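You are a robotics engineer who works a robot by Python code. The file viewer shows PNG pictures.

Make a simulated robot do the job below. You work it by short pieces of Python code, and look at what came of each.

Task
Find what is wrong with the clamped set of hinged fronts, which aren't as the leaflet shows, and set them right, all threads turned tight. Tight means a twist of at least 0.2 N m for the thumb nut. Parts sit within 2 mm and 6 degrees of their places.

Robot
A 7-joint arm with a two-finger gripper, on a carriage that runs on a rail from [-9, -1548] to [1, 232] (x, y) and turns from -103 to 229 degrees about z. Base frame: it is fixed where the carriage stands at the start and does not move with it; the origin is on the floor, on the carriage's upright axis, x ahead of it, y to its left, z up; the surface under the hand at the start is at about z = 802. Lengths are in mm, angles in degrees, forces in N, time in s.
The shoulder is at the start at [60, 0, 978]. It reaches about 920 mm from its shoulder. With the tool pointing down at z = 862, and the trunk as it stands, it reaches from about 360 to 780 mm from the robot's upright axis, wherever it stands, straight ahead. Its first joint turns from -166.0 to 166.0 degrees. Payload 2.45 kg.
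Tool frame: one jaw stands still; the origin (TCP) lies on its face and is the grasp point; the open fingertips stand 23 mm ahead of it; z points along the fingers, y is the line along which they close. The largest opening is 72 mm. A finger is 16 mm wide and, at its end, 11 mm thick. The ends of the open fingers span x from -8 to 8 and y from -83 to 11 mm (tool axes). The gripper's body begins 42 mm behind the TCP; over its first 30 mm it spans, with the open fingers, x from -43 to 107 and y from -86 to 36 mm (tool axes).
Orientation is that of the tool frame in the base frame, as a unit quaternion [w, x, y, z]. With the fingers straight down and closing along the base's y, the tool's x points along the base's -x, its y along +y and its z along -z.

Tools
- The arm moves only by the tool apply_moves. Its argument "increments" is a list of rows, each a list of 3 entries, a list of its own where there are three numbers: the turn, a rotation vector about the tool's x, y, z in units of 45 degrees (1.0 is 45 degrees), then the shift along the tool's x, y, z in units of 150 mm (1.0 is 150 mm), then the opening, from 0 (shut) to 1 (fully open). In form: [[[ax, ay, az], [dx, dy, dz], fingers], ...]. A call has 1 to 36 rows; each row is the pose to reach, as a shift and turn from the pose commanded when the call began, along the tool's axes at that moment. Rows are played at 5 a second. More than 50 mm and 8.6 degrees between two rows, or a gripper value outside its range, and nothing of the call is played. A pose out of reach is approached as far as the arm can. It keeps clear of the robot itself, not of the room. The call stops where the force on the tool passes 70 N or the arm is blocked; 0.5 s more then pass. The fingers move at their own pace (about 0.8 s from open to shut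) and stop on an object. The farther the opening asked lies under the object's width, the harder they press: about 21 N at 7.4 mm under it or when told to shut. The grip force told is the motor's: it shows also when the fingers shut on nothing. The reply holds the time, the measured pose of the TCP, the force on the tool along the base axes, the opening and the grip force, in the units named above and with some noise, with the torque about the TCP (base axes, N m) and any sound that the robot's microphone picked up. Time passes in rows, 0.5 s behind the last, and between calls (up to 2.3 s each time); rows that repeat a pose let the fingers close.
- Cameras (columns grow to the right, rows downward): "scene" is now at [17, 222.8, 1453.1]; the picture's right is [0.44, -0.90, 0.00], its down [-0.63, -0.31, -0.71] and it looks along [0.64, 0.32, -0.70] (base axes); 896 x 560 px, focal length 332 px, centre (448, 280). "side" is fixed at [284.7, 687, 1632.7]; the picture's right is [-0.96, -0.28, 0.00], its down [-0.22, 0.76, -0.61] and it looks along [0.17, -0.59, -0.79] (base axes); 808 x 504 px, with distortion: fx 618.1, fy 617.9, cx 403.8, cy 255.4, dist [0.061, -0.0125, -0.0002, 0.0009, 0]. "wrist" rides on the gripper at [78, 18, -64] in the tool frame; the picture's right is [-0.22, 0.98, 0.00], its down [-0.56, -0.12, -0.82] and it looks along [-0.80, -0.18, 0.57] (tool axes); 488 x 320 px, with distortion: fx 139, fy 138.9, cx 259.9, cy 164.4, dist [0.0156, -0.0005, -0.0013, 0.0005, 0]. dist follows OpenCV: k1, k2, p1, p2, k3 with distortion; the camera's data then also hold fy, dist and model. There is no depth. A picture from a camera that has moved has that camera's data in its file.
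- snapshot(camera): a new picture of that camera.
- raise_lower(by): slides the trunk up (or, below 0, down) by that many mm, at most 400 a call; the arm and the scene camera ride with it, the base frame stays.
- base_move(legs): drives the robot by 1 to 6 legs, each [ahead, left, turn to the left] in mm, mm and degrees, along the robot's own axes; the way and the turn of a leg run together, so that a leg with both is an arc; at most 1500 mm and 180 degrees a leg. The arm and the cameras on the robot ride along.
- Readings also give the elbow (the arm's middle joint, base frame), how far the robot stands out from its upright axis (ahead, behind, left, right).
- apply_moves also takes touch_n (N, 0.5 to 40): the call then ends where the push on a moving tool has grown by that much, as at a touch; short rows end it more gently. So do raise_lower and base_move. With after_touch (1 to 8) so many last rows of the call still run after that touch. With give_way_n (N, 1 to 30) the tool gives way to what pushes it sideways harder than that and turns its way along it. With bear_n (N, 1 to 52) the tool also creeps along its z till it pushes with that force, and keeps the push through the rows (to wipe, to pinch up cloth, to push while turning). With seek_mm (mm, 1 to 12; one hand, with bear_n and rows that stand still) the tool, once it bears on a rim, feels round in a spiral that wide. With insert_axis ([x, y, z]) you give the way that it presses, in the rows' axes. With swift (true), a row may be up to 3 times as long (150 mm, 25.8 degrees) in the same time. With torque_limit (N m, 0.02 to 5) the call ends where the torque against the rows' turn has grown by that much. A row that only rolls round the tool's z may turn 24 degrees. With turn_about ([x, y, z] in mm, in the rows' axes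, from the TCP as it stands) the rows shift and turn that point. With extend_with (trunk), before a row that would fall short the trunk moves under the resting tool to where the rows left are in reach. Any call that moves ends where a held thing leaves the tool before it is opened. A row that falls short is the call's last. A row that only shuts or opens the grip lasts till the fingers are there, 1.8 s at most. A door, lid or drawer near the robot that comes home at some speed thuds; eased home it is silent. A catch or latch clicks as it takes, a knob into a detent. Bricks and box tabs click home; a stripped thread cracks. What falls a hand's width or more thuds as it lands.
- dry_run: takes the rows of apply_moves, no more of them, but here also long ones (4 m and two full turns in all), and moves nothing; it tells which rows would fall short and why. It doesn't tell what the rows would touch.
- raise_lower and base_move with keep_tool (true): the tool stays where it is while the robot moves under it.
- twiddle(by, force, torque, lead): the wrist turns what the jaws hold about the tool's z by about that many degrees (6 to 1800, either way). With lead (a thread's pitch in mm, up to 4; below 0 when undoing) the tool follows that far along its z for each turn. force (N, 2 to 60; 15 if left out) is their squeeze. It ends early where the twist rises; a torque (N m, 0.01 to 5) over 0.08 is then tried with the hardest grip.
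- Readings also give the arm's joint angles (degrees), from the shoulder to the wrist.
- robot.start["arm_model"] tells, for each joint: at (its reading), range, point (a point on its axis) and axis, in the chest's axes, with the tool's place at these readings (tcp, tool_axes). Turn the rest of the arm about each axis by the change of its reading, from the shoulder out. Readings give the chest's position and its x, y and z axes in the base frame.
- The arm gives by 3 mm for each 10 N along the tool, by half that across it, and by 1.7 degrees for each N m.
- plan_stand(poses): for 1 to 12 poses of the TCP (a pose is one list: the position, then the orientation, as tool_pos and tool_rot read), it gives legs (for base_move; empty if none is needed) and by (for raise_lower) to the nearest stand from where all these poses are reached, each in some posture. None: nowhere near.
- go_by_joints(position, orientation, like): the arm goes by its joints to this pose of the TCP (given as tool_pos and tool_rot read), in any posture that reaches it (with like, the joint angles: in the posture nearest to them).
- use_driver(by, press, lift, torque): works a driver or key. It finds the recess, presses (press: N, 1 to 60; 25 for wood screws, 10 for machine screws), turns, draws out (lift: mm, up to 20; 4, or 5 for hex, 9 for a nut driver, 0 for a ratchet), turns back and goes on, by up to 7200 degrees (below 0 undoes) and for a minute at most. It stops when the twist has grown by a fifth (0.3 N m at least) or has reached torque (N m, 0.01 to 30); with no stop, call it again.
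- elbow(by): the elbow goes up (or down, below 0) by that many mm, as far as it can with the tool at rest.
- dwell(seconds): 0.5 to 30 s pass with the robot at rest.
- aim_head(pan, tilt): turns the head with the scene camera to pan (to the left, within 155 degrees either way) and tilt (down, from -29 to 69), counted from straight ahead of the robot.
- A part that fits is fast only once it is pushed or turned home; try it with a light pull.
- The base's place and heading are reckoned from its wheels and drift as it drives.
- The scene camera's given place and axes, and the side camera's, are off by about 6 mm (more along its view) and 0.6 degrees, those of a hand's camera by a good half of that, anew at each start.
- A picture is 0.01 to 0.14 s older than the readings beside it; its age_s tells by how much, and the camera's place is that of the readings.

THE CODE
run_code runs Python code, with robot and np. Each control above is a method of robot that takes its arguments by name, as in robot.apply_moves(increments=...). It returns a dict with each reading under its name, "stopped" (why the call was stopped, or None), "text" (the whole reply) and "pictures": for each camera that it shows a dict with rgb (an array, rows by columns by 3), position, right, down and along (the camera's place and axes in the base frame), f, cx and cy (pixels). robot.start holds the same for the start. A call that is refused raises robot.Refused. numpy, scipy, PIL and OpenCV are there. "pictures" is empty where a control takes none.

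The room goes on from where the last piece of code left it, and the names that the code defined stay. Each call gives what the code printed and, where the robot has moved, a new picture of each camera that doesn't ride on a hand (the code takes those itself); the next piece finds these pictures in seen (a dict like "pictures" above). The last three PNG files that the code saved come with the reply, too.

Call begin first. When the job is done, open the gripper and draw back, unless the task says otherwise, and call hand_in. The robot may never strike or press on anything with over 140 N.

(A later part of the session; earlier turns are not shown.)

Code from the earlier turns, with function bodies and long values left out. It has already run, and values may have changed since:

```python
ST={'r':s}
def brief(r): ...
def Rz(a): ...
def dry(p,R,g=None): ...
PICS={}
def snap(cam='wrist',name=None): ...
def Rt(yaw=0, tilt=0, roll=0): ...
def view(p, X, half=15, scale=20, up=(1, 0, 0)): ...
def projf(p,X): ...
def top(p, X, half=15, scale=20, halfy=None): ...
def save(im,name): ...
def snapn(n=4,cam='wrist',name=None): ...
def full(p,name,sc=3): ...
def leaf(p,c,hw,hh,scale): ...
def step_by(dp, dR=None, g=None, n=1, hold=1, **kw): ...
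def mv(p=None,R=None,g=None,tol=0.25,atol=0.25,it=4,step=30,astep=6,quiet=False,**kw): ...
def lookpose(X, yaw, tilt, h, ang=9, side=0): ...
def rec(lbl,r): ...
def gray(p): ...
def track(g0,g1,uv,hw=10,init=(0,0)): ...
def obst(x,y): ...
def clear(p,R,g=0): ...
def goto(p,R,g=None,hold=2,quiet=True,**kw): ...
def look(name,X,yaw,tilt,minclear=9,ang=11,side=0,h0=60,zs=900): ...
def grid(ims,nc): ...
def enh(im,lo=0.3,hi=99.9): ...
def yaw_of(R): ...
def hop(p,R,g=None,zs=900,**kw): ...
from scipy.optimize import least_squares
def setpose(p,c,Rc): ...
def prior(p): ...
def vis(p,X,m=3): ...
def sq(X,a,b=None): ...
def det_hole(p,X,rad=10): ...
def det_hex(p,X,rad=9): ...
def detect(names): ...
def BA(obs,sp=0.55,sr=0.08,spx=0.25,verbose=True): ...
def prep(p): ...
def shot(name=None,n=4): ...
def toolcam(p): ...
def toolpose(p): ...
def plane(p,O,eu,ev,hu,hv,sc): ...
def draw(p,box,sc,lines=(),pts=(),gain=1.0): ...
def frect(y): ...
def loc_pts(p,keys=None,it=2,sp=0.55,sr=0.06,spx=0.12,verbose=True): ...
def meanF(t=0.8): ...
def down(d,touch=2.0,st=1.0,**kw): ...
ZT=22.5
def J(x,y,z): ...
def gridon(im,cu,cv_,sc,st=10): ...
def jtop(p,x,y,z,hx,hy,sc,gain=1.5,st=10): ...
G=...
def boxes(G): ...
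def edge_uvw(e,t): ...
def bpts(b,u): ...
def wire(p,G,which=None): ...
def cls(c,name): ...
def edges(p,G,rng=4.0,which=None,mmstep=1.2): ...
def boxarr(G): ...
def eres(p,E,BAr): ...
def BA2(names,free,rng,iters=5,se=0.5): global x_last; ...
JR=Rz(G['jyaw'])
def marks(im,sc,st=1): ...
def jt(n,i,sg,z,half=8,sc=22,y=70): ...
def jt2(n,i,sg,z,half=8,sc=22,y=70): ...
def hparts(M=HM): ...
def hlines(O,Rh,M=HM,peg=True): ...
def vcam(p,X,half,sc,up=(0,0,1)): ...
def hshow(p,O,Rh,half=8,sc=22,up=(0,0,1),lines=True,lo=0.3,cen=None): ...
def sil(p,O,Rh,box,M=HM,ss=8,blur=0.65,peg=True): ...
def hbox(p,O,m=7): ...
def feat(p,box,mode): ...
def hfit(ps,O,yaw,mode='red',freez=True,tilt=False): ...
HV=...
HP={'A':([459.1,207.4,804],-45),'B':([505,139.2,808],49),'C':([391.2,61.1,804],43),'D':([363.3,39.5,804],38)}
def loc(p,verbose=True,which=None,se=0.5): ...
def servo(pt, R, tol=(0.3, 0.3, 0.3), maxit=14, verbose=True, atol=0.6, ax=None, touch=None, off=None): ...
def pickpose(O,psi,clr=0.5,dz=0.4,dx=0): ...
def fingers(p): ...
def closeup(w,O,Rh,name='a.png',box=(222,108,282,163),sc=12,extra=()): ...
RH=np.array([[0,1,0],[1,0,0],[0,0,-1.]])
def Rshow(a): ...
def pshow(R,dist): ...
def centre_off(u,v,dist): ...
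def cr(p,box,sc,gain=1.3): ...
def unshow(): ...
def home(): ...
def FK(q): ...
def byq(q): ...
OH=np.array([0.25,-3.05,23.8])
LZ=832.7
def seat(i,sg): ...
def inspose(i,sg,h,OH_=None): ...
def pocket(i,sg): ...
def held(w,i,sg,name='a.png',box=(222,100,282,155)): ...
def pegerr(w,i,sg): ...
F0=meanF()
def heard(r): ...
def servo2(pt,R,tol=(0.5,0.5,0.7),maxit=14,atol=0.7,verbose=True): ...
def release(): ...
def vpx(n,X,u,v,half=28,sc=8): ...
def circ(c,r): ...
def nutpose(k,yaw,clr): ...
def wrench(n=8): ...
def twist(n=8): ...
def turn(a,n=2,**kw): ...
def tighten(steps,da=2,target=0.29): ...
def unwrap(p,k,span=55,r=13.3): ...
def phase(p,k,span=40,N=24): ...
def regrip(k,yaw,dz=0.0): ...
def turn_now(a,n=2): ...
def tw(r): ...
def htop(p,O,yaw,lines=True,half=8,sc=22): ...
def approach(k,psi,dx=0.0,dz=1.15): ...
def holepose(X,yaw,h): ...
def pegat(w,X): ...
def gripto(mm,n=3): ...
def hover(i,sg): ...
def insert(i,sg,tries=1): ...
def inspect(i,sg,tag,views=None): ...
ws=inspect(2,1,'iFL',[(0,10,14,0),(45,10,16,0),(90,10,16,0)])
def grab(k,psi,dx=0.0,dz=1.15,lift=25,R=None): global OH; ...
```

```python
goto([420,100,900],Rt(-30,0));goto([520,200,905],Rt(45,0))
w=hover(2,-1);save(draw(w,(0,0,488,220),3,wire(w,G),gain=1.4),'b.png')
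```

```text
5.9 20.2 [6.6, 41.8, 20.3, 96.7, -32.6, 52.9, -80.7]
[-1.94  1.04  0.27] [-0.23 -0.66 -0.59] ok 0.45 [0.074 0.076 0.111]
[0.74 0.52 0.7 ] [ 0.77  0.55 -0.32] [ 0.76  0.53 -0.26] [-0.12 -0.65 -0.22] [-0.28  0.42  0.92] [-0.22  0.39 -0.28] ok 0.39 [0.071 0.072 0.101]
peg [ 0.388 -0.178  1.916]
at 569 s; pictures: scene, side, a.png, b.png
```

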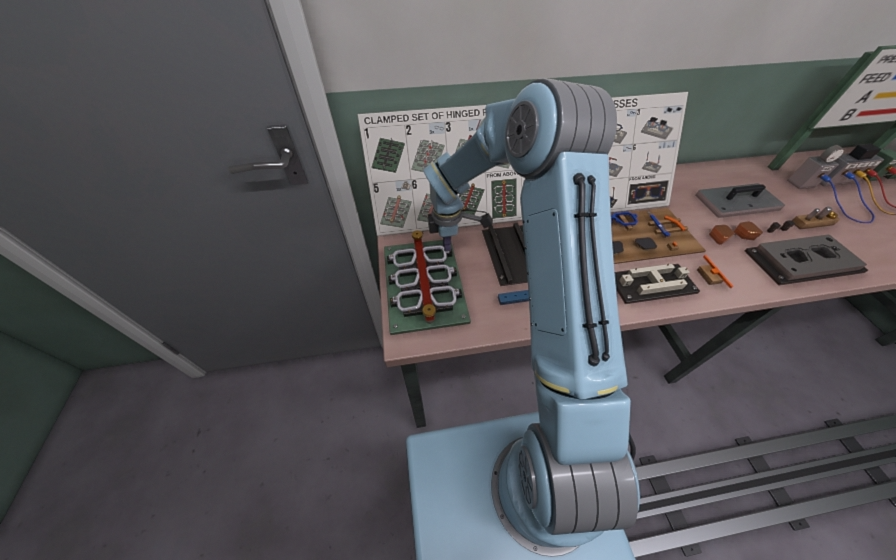

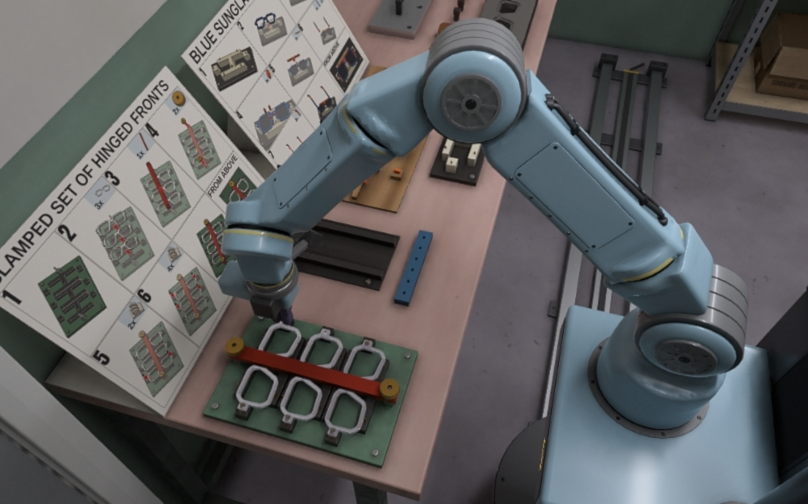

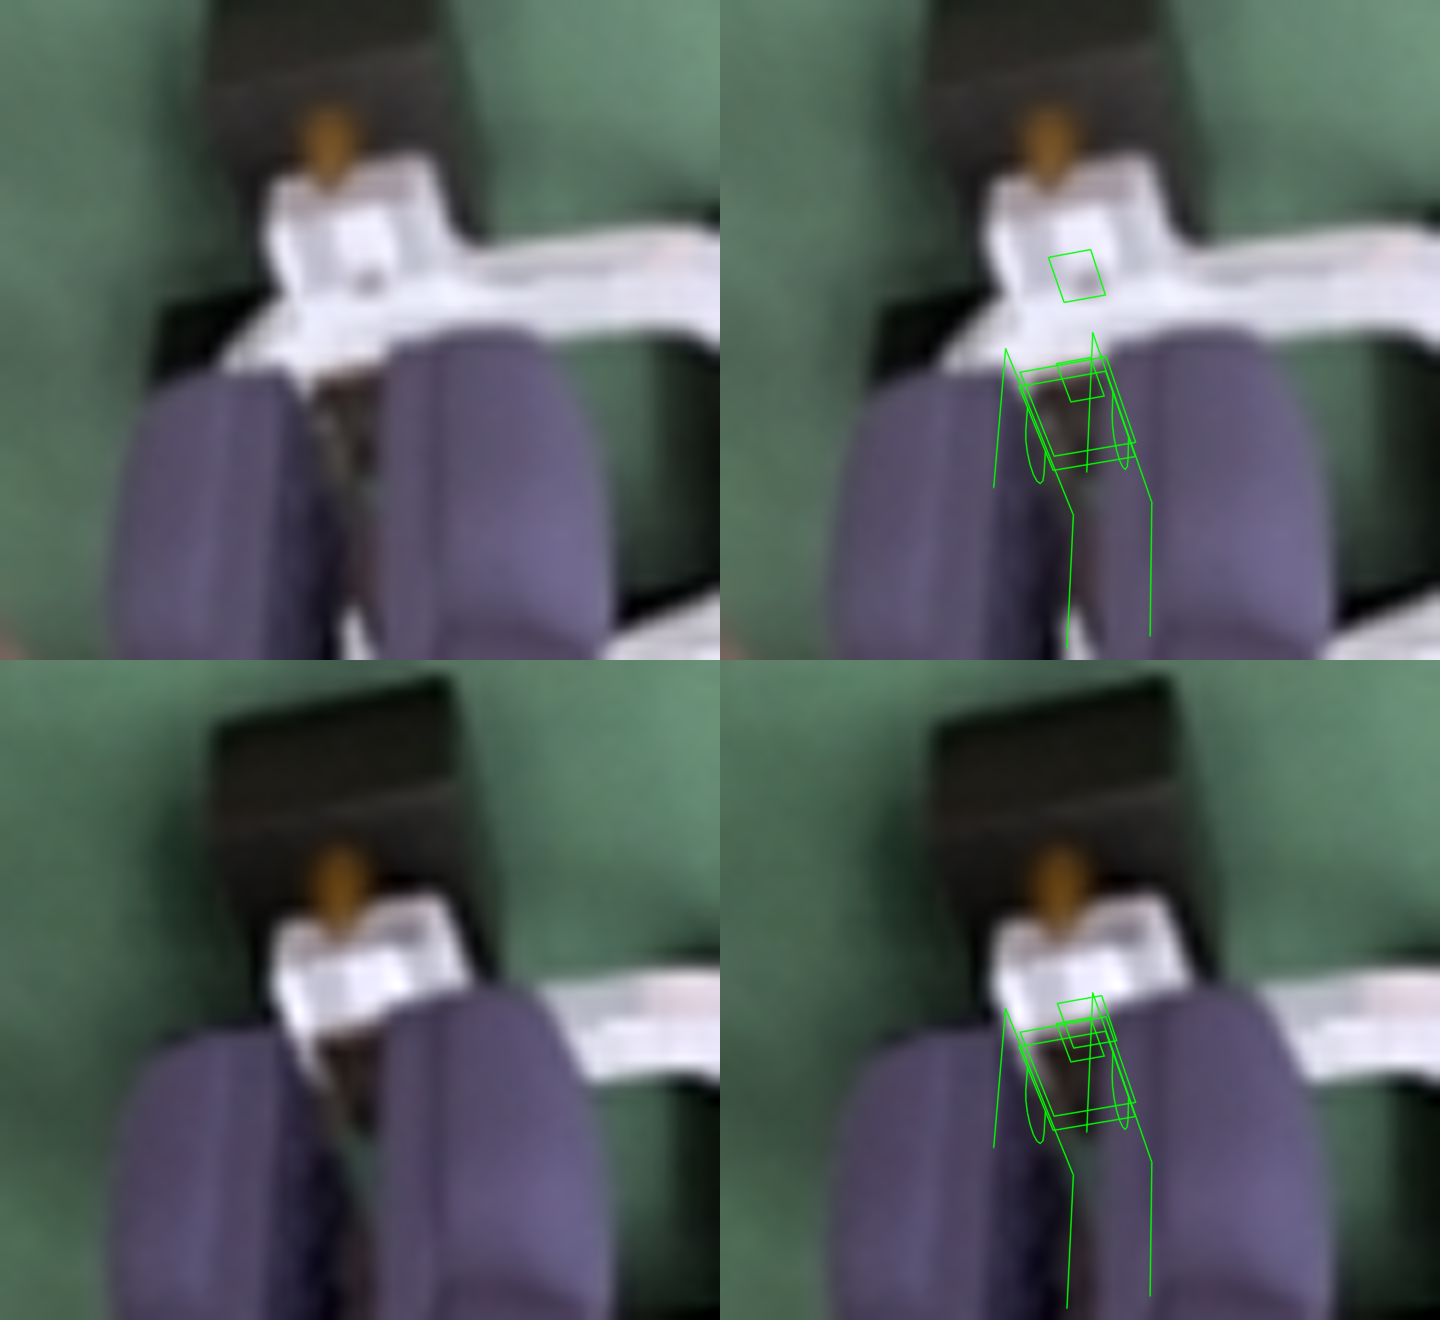

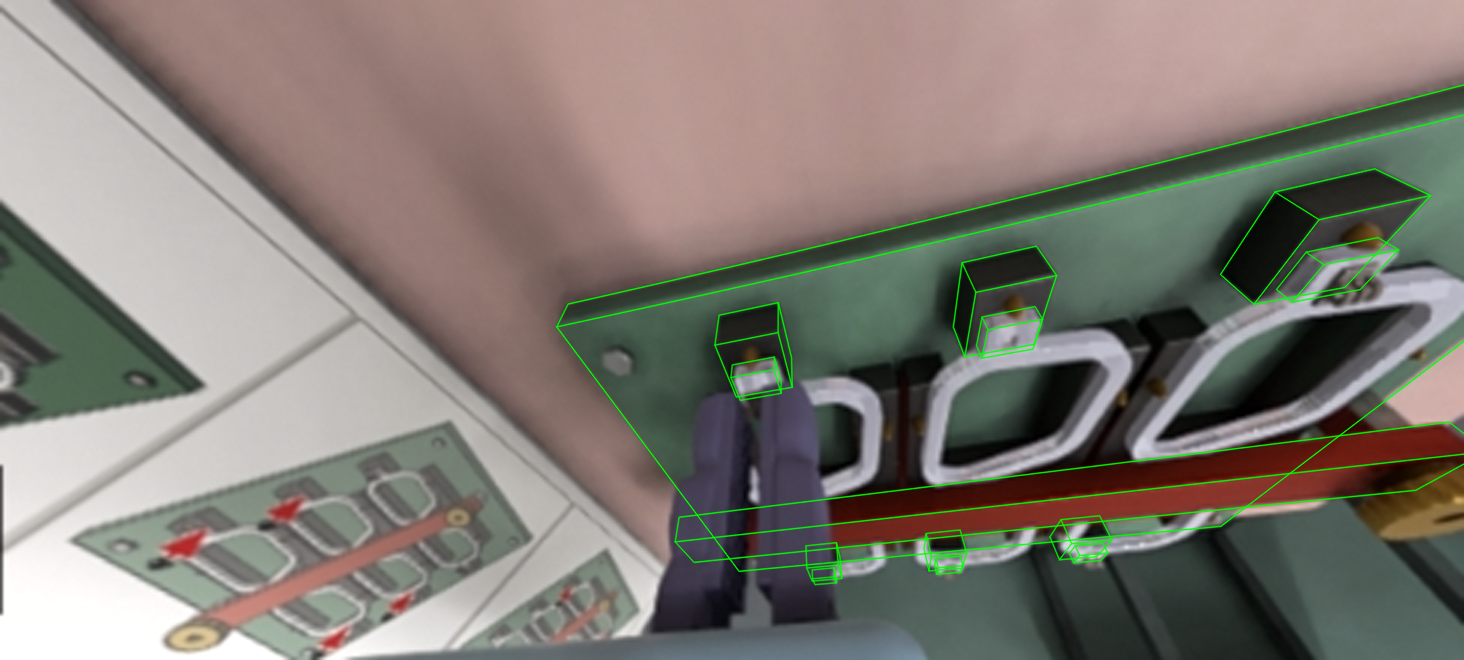

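```python
OH[0]=0.1
LOFF={}
def seat(i,sg): return J(8.46+66*(i-1),sg*69.85,LZ)+JR@np.array([*LOFF.get((i,sg),(0,0)),0])
def lugfit(ps,i,sg):
    B=boxes(G);bi=[k for k,b in enumerate(B) if b[0]=='lug%+d'%sg][i]
    Es=[edges(p,G,3,'lug',0.5) for p in ps];Es=[E[E[:,0]==bi] for E in Es];BAr=boxarr(G)
    def f(d):
        O=BAr[0].copy();O[bi]+=JR@[d[0],d[1],0];return np.concatenate([eres(p,E,(O,*BAr[1:])) for p,E in zip(ps,Es)]+[d*0.3])
    sol=least_squares(f,np.zeros(2),loss='soft_l1',f_scale=0.3);print('lug',i,sg,'n',sum(map(len,Es)),'shift',sol.x,'res',np.median(np.abs(sol.fun)).round(2));return sol.x
print('earlier:');lugfit([PICS['LFRb']],2,-1);lugfit([PICS['LFRa']],2,-1);lugfit([PICS['LMRb']],1,-1)
step_by([0,0,13],n=3,hold=2);w=loc(shot(n=6));d=lugfit([w],2,-1);lugfit([w],1,-1);lugfit([w],0,-1)
LOFF[(2,-1)]=tuple(d);held(w,2,-1);
```

```text
earlier:
lug 2 -1 n 26 shift [-0.035  0.099] res 0.15
lug 2 -1 n 31 shift [-0.013 -0.028] res 0.07
lug 1 -1 n 27 shift [-0.038  0.18 ] res 0.18
loc n 278 0 tool [594.204 261.86  875.328] dev [ 0.038 -0.528 -0.52   0.012  0.039  0.015] sd [0.076 0.079 0.119] mad 0.13
lug 2 -1 n 18 shift [-0.403  0.482] res 0.11
lug 1 -1 n 17 shift [-1.723  0.117] res 0.19
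lug 0 -1 n 12 shift [-0.859  0.156] res 0.07
at 570 s; pictures: scene, side, a.png
```

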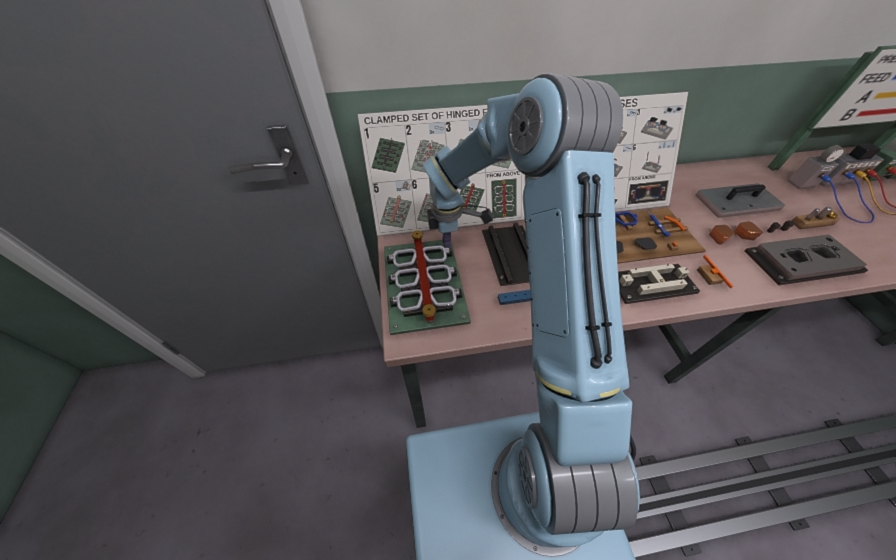

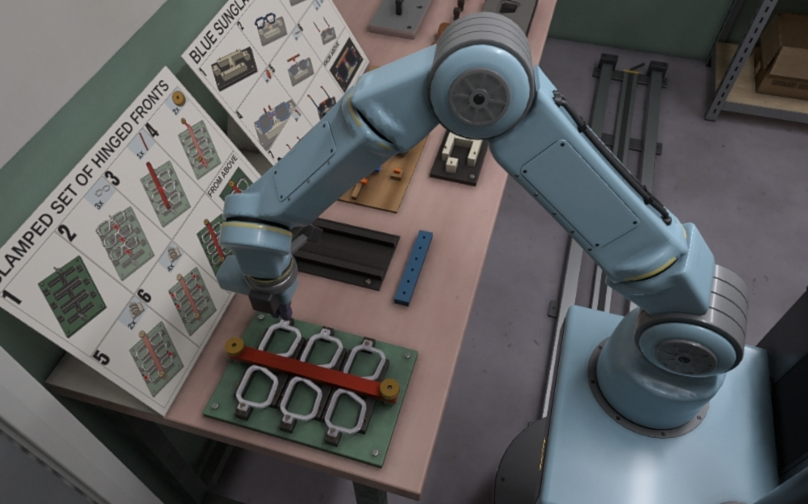

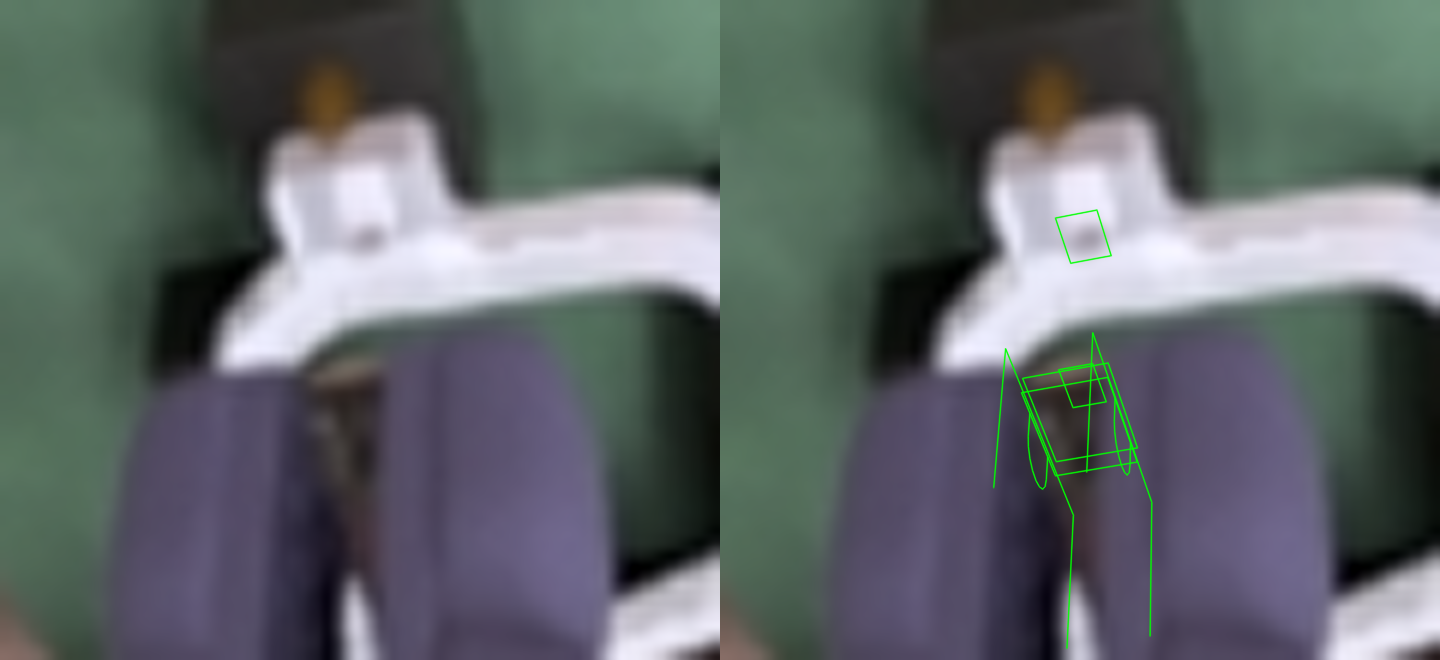

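```python
OH[0]=0.5
def lower(i,sg):
    pI,RI=inspose(i,sg,2.6);w=loc(shot(),False);step_by(pI-toolpose(w)[0],n=3,hold=2)
lower(2,-1);r=insert(2,-1)
```

```text
[-0.42 -0.14 -0.57] ok 0.4 [0.072 0.073 0.1  ]
peg [-0.147 -0.371  1.326]
stopped in row 12: the force on the tool changed by as much as was asked; the commanded pose now lies on the row's line, as far along as the tool got ['heard: snap'] 5.9 20.3
loc n 257 0 tool [595.287 262.434 856.039] dev [-0.198 -0.772 -0.236  0.007  0.075 -0.039] sd [0.069 0.071 0.095] mad 0.13
peg tip from pocket mouth [ 0.75   0.532 -3.405]
at 574 s; pictures: scene, side, a.png
```

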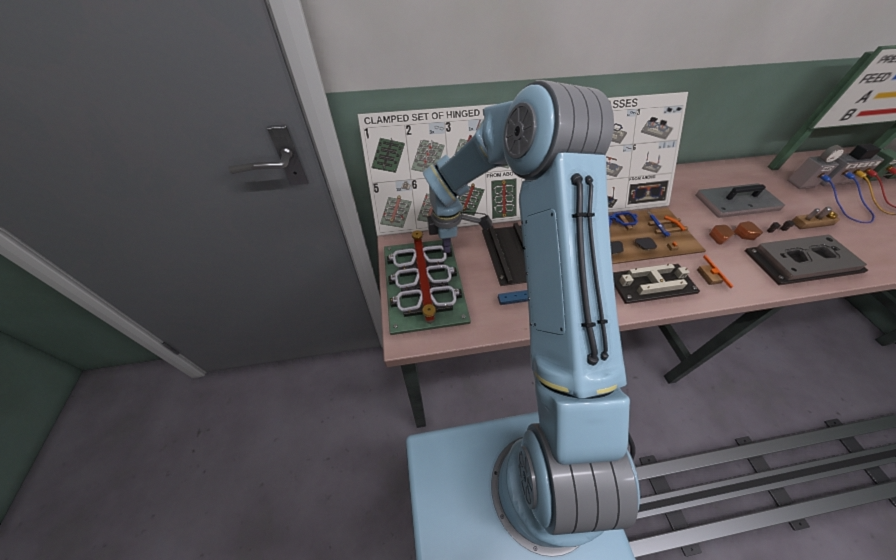

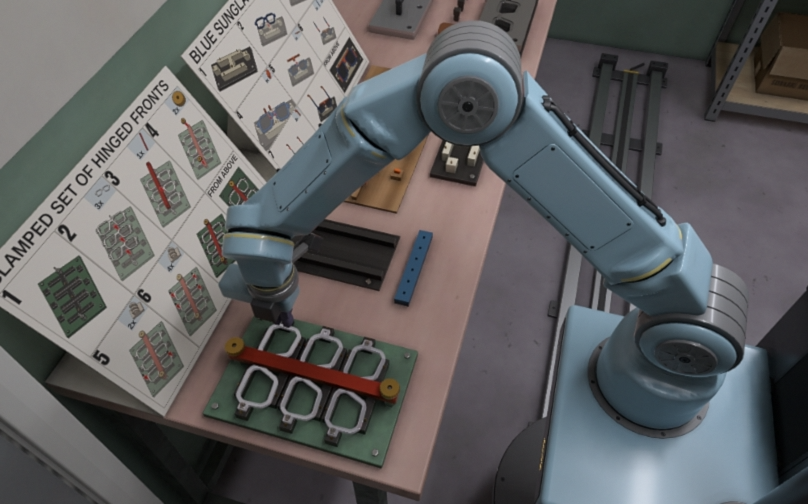

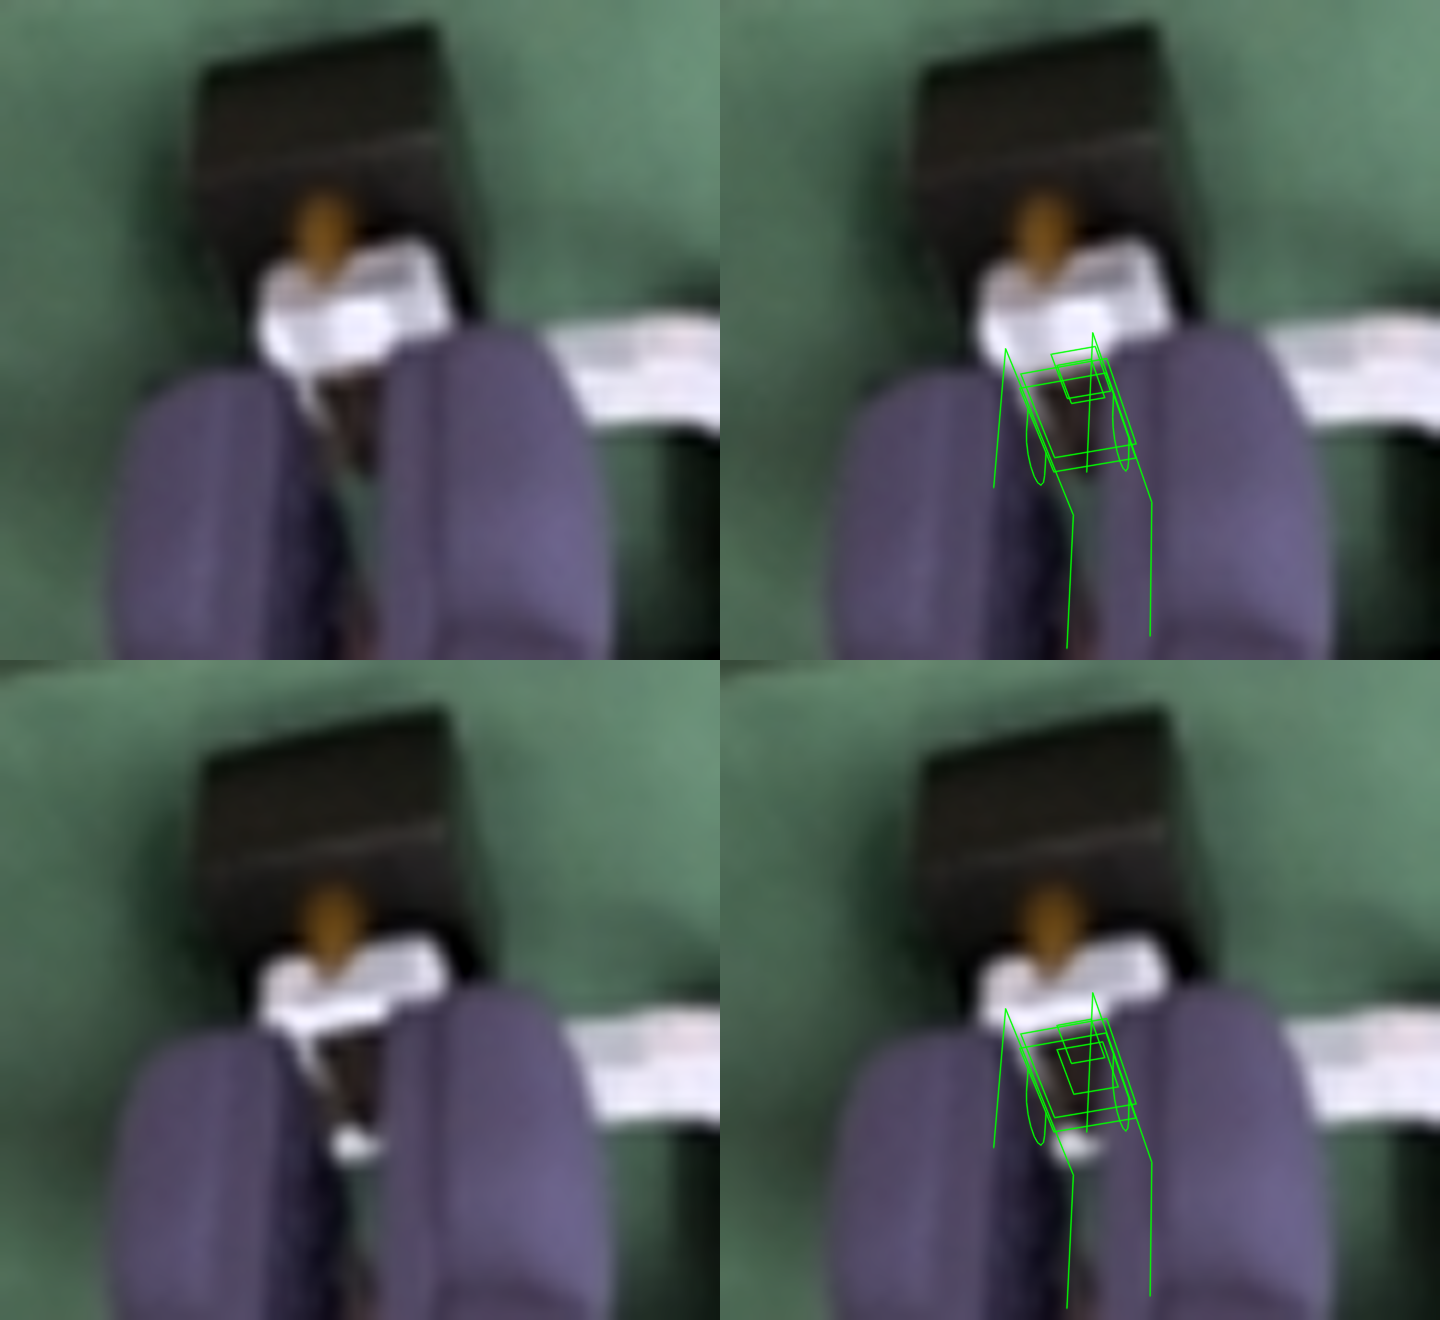

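```python
release();step_by([0,0,0],g=2/72,hold=2)
for n in ['B0','B1','B2','B3','B4','B5','B6','A2','h1a','R3','R4']: pass
HP['B']=hfit([PICS[n] for n in HV['B']],[505.1,139.6,807.7],53,mode='lum')
G.update(sx0=487,sy0=118,sy1=130,sz=817)
def railview(n,z):
    im=top(PICS[n],[505,130,z],22,9)*3.0
    return gridon(im,130,505,9,5)
save(grid([railview(n,z) for z in(805,817) for n in['B3','B2','B5','B6']],4),'a.png')
save(grid([htop(PICS[n],*HP['B']) for n in['B0','B2','B3','B4','B5','B6','h1a','A2']],4),'b.png')
```

```text
open 12.8 []
[] [-0.2, -0.2, -0.6]
[] [-0.6, -0.9, 0.5]
8 views [505.084 139.621 808.763] yaw 53.3 tilt [] res 0.64
at 579 s; pictures: scene, side, a.png, b.png
```

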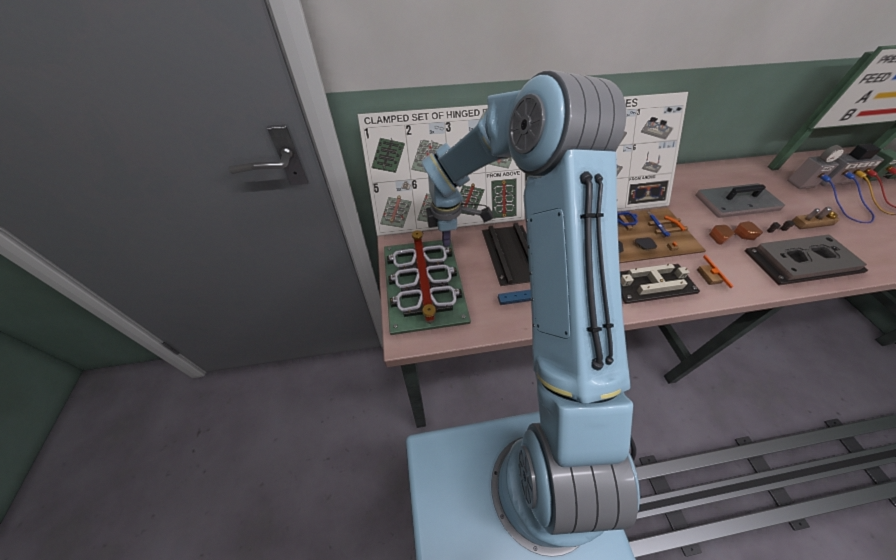

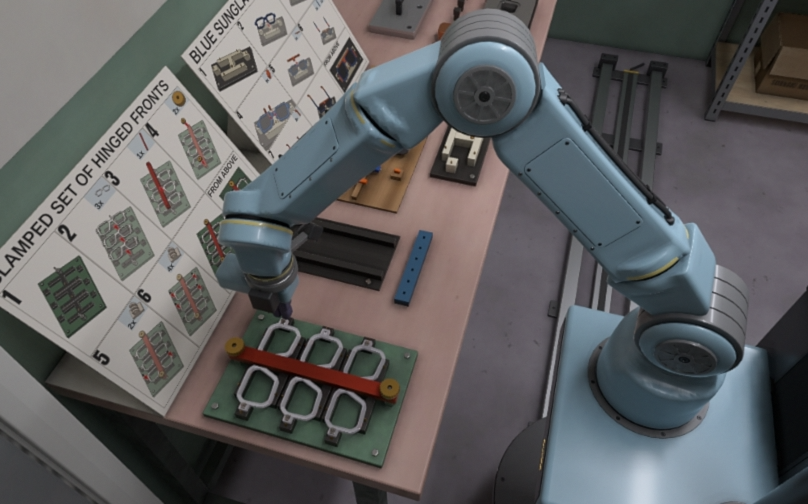

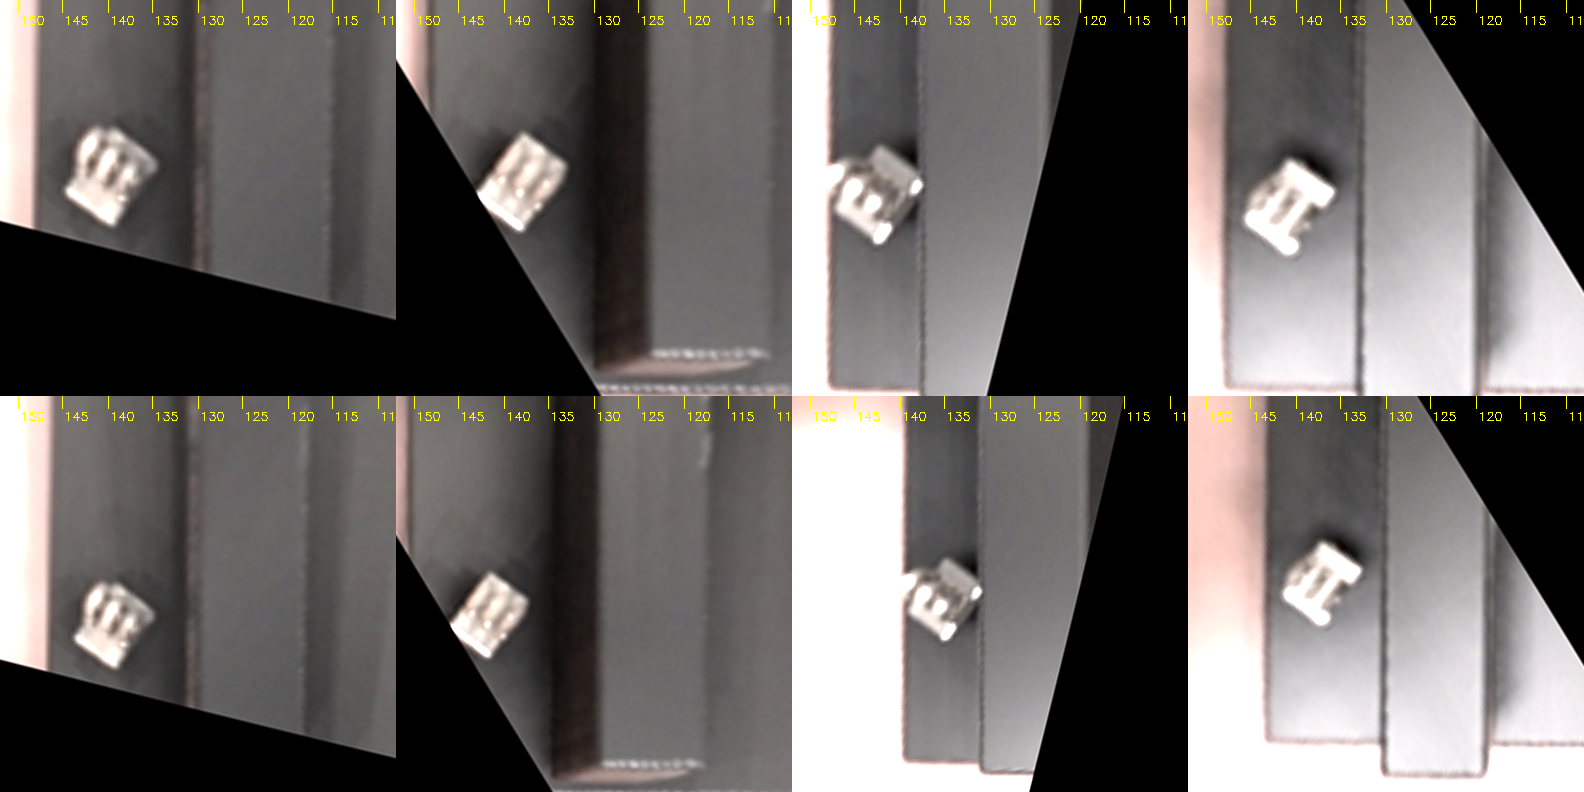

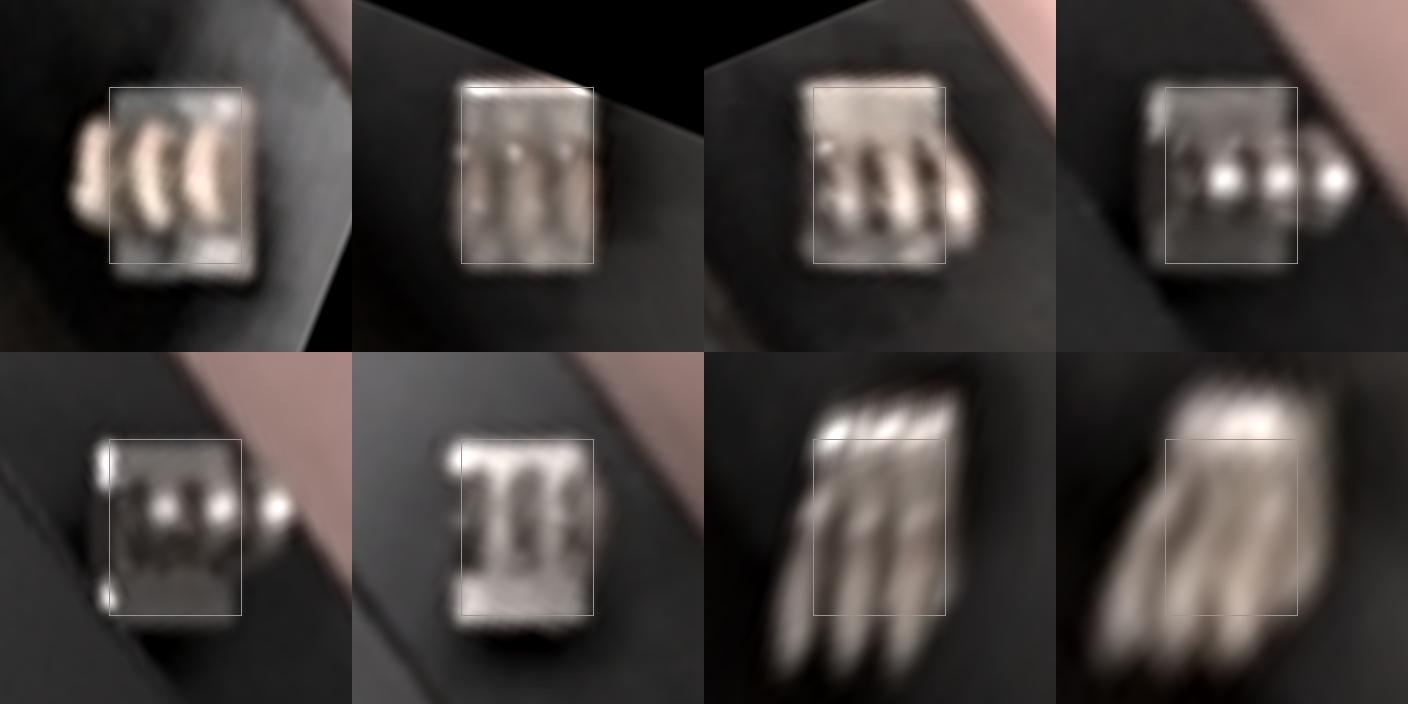

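```python
G.update(sx0=487,sy0=118,sy1=130.1,sz=818.7)
HP['B']=(np.array([505.05,139.55,807.9]),53.5)
PSI=-112.5;RB=Rt(PSI,0)
def bpose(clr,o=4.2,ztip=810.2):
    O=HP['B'][0].copy();O[2]=ztip;return O-RB@np.array([-o,-(2.8+clr),ZT])
def railgap(pt,Rm): return min((pt+Rm@[x,y,ZT])[1] for x in(-8,8) for y in(0,11))-130.1
pB=bpose(0.4);pB0=pB+[4,1.2,0];print(pB,railgap(pB,RB),railgap(pB0,RB),RB.T@(HP['B'][0]-pB0))
step_by([0,0,25],n=3);goto([540,200,905],Rt(0,0))
hop(pB0+[0,0,22],RB,g=15/72,zs=890);print(ST['r']['joint angles'])
w=servo2(pB0+[0,0,22],RB,tol=(.7,.7,1))
step_by(pB0+[0,0,11]-toolpose(w)[0],n=3,hold=2);w=servo2(pB0+[0,0,11],RB,tol=(.6,.6,.8))
closeup(w,HP['B'][0],Rz(HP['B'][1]),extra=wire(w,G,'rail'));save(draw(w,(0,0,488,220),3,wire(w,G),gain=1.7),'b.png')
```

```text
[509.614 142.206 832.7  ] 0.505153036872855 1.7051530368728436 [-6.839 -6.436 24.8  ]
[-15.4, 36.8, -28.7, 115.3, 19.1, 40.9, 68.7]
[-3.17  0.9   0.1 ] [-0.41 -2.35  0.91] [ 1.24 -0.    0.91] [0.21 0.04 0.97] ok 0.11 [0.193 0.074 0.116]
[ 0.71  1.65 -1.9 ] [ 0.21 -0.68 -0.46] [ 0.23 -0.49 -0.59] ok 0.16 [0.203 0.073 0.121]
at 592 s; pictures: scene, side, a.png, b.png
```

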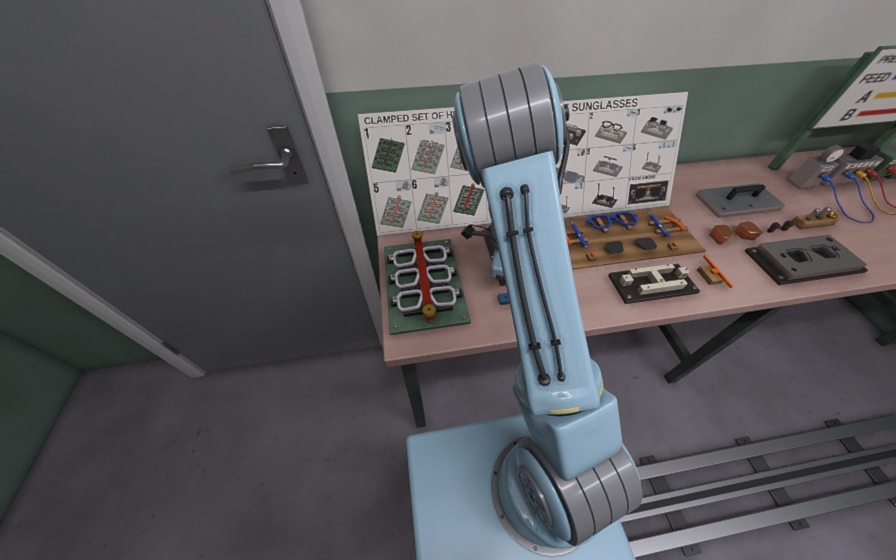

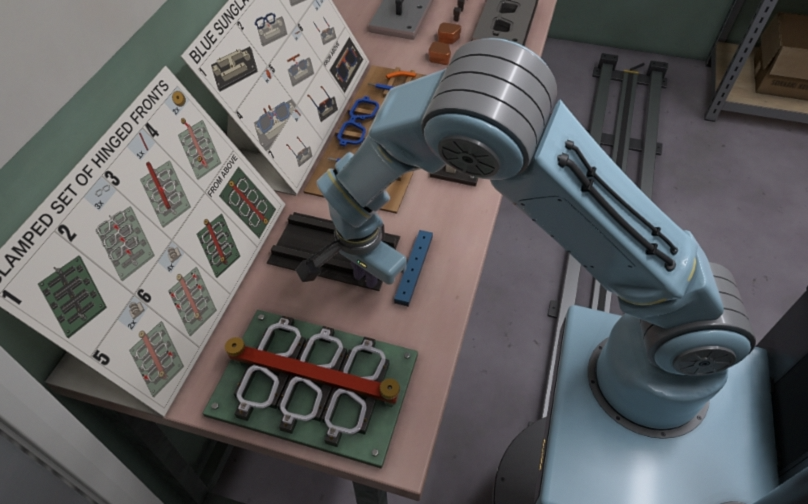

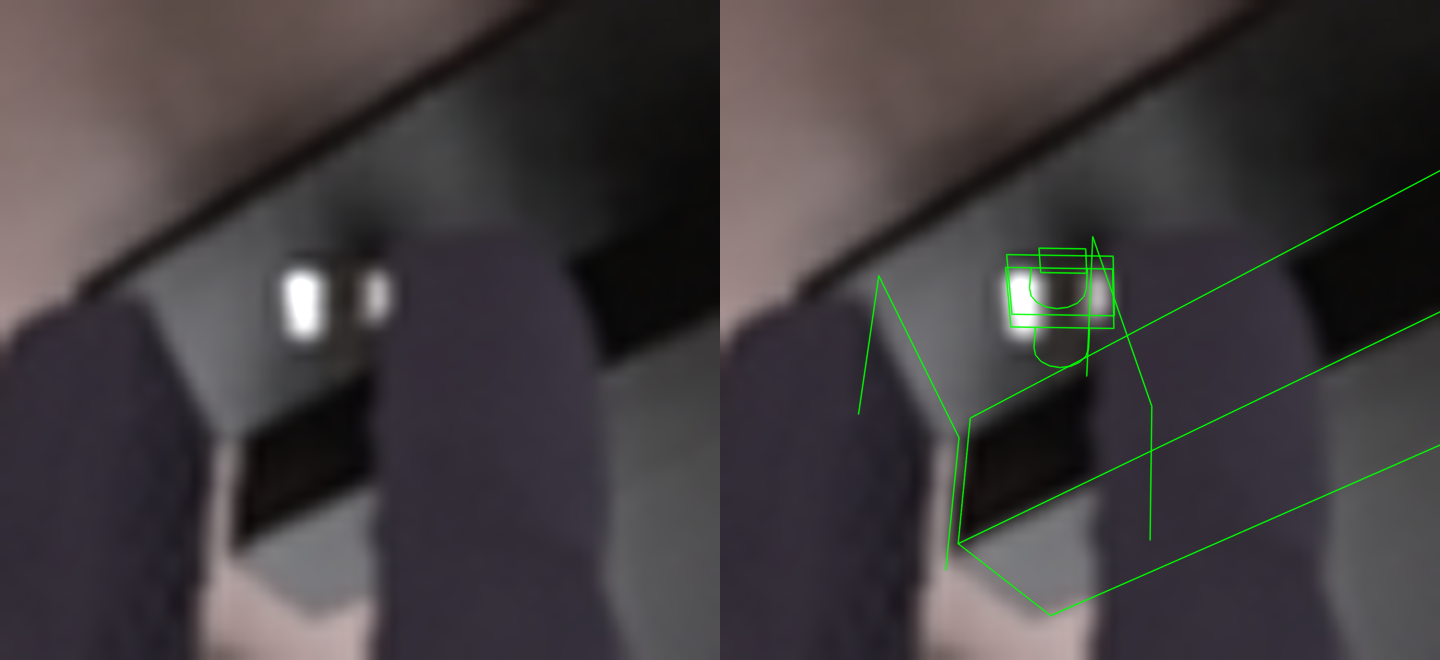

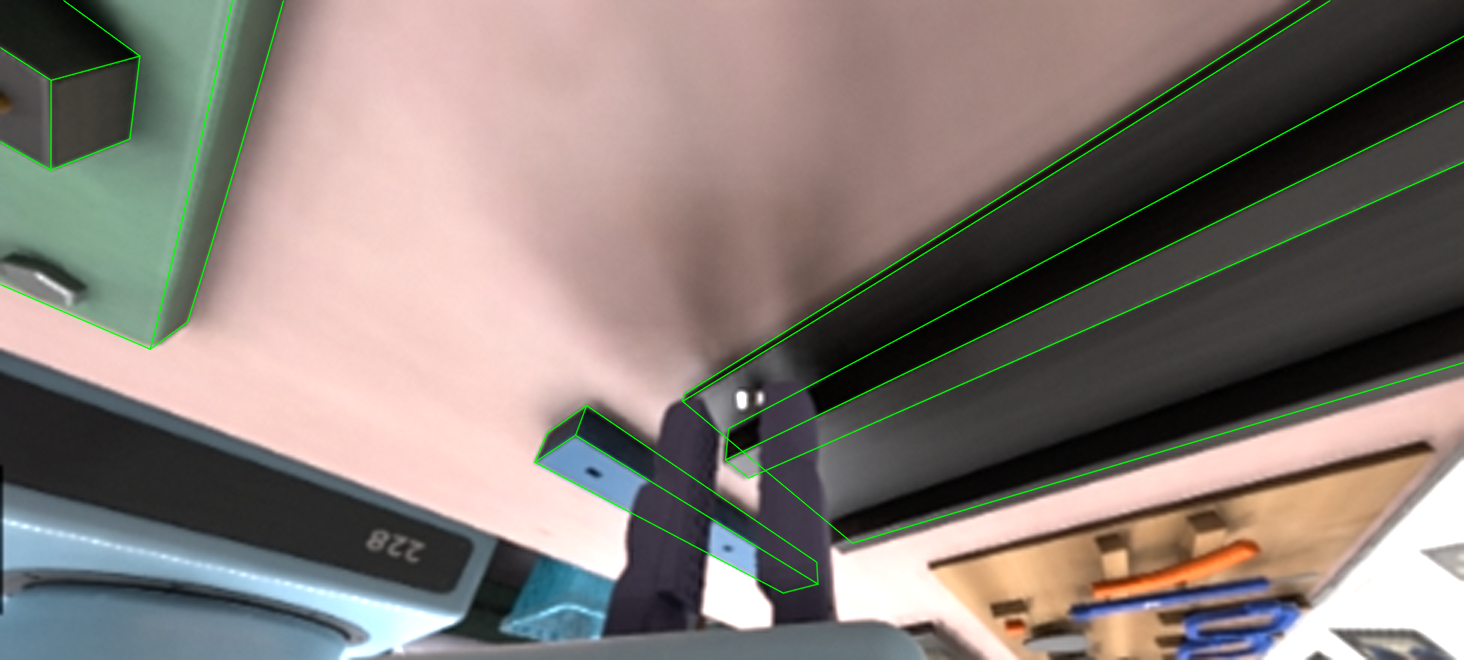

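```python
r=step_by(pB0-toolpose(w)[0],n=10,hold=2,touch_n=3);brief(r)
w=loc(shot());pm,Rm=toolpose(w);print('err',RB.T@(pB0-pm),'railgap',railgap(pm,Rm),'hinge in tool',Rm.T@(HP['B'][0]-pm))
if not r['stopped']:
    w=servo2(pB0,RB,tol=(.7,.7,.45),maxit=8);pm,Rm=toolpose(w);print('railgap',railgap(pm,Rm),'hinge in tool',Rm.T@(HP['B'][0]-pm),meanF()-F0)
closeup(w,HP['B'][0],Rz(HP['B'][1]),extra=wire(w,G,'rail'));
```

```text
t 595.0 stop None pos [515.0, 143.8, 833.0] rot [0.0, 0.831, 0.556, -0.002] F [0.4, 0.6, 0.6] T [0.0, -0.01, 0.01] gap 14.7 gf 0.0
loc n 65 0 tool [515.021 143.818 833.423] dev [-0.154  0.022  0.56   0.014 -0.003 -0.039] sd [0.225 0.082 0.134] mad 0.41
err [-0.92  -1.142  0.723] railgap 2.0700584391595953 hinge in tool [-7.669 -7.531 25.564]
[-1.   -0.75  0.28] [ 0.39 -0.15  0.76] [ 0.33 -0.16 -0.39] ok 0.18 [0.23  0.099 0.152]
railgap 1.301781719915624 hinge in tool [-6.444 -6.56  24.435] [-0.25  0.01  0.27]
at 597 s; pictures: scene, side, a.png
```

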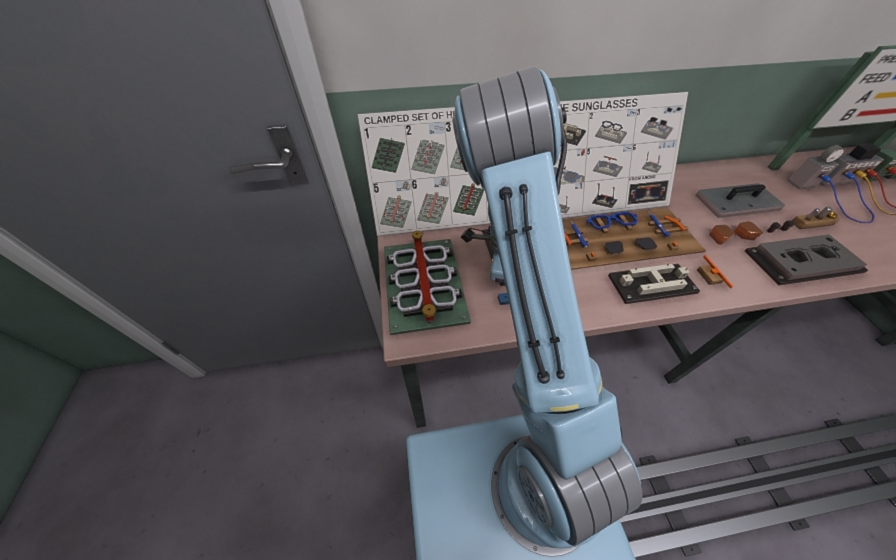

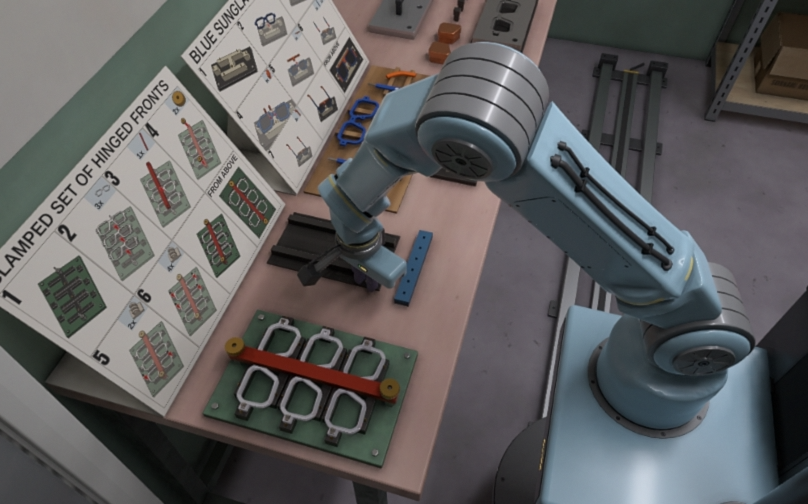

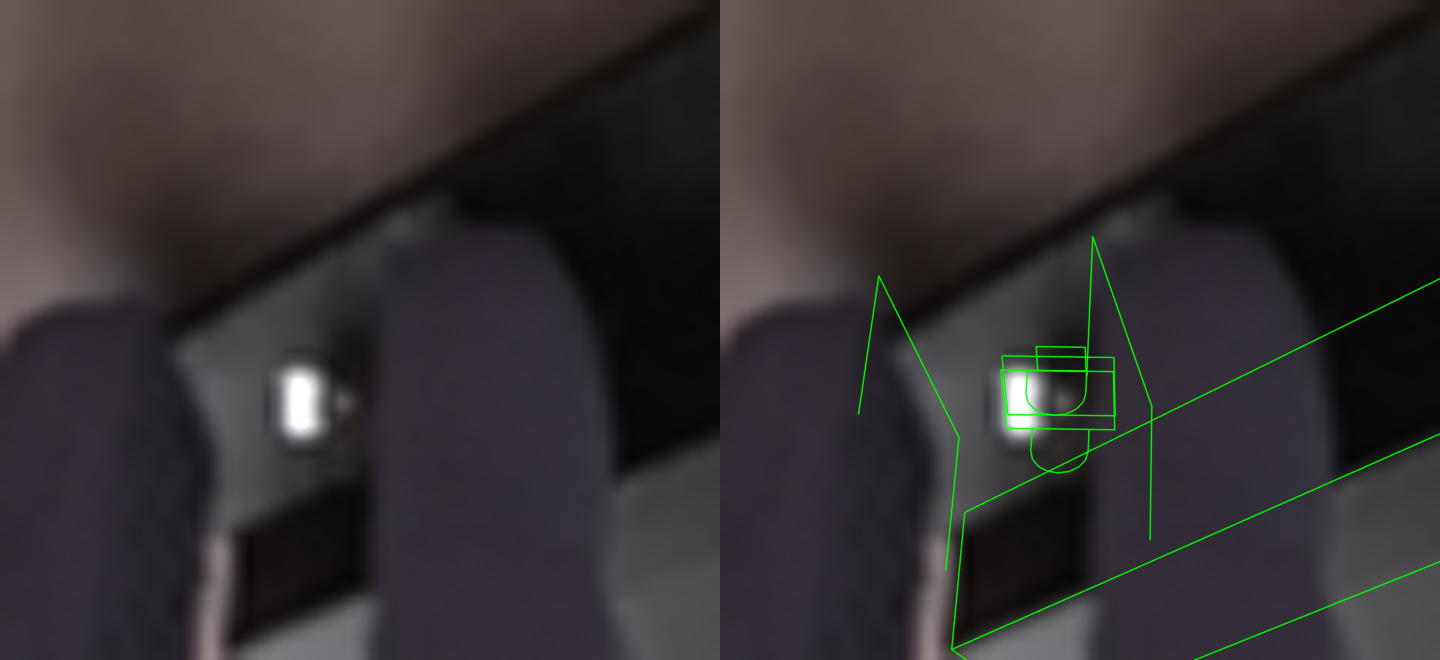

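```python
r=step_by([0,-4,0.2],n=10,hold=1,touch_n=2.0);brief(r);print(meanF()-F0)
w=loc(shot());pm,Rm=toolpose(w);print('railgap',railgap(pm,Rm),'hinge in tool',Rm.T@(HP['B'][0]-pm))
closeup(w,HP['B'][0],Rz(HP['B'][1]),extra=wire(w,G,'rail'));save(draw(w,(0,0,488,220),3,wire(w,G),gain=1.7),'b.png')
```

```text
t 598.9 stop stopped in row 6: the force on the tool changed by as much as was asked; the commanded pose now lies on the row's line, as far along as the tool got pos [512.2, 140.7, 831.8] rot [0.0, 0.831, 0.556, -0.002] F [-0.1, 0.1, 0.3] T [0.03, 0.04, 0.06] gap 14.7 gf 0.1
[0.06 0.27 0.5 ]
loc n 58 0 tool [512.498 141.524 831.576] dev [ 0.119  0.104 -0.41   0.023  0.012 -0.001] sd [0.284 0.129 0.208] mad 0.98
railgap -0.20191777420089352 hinge in tool [-4.605 -6.074 23.703]
at 600 s; pictures: scene, side, a.png, b.png
```

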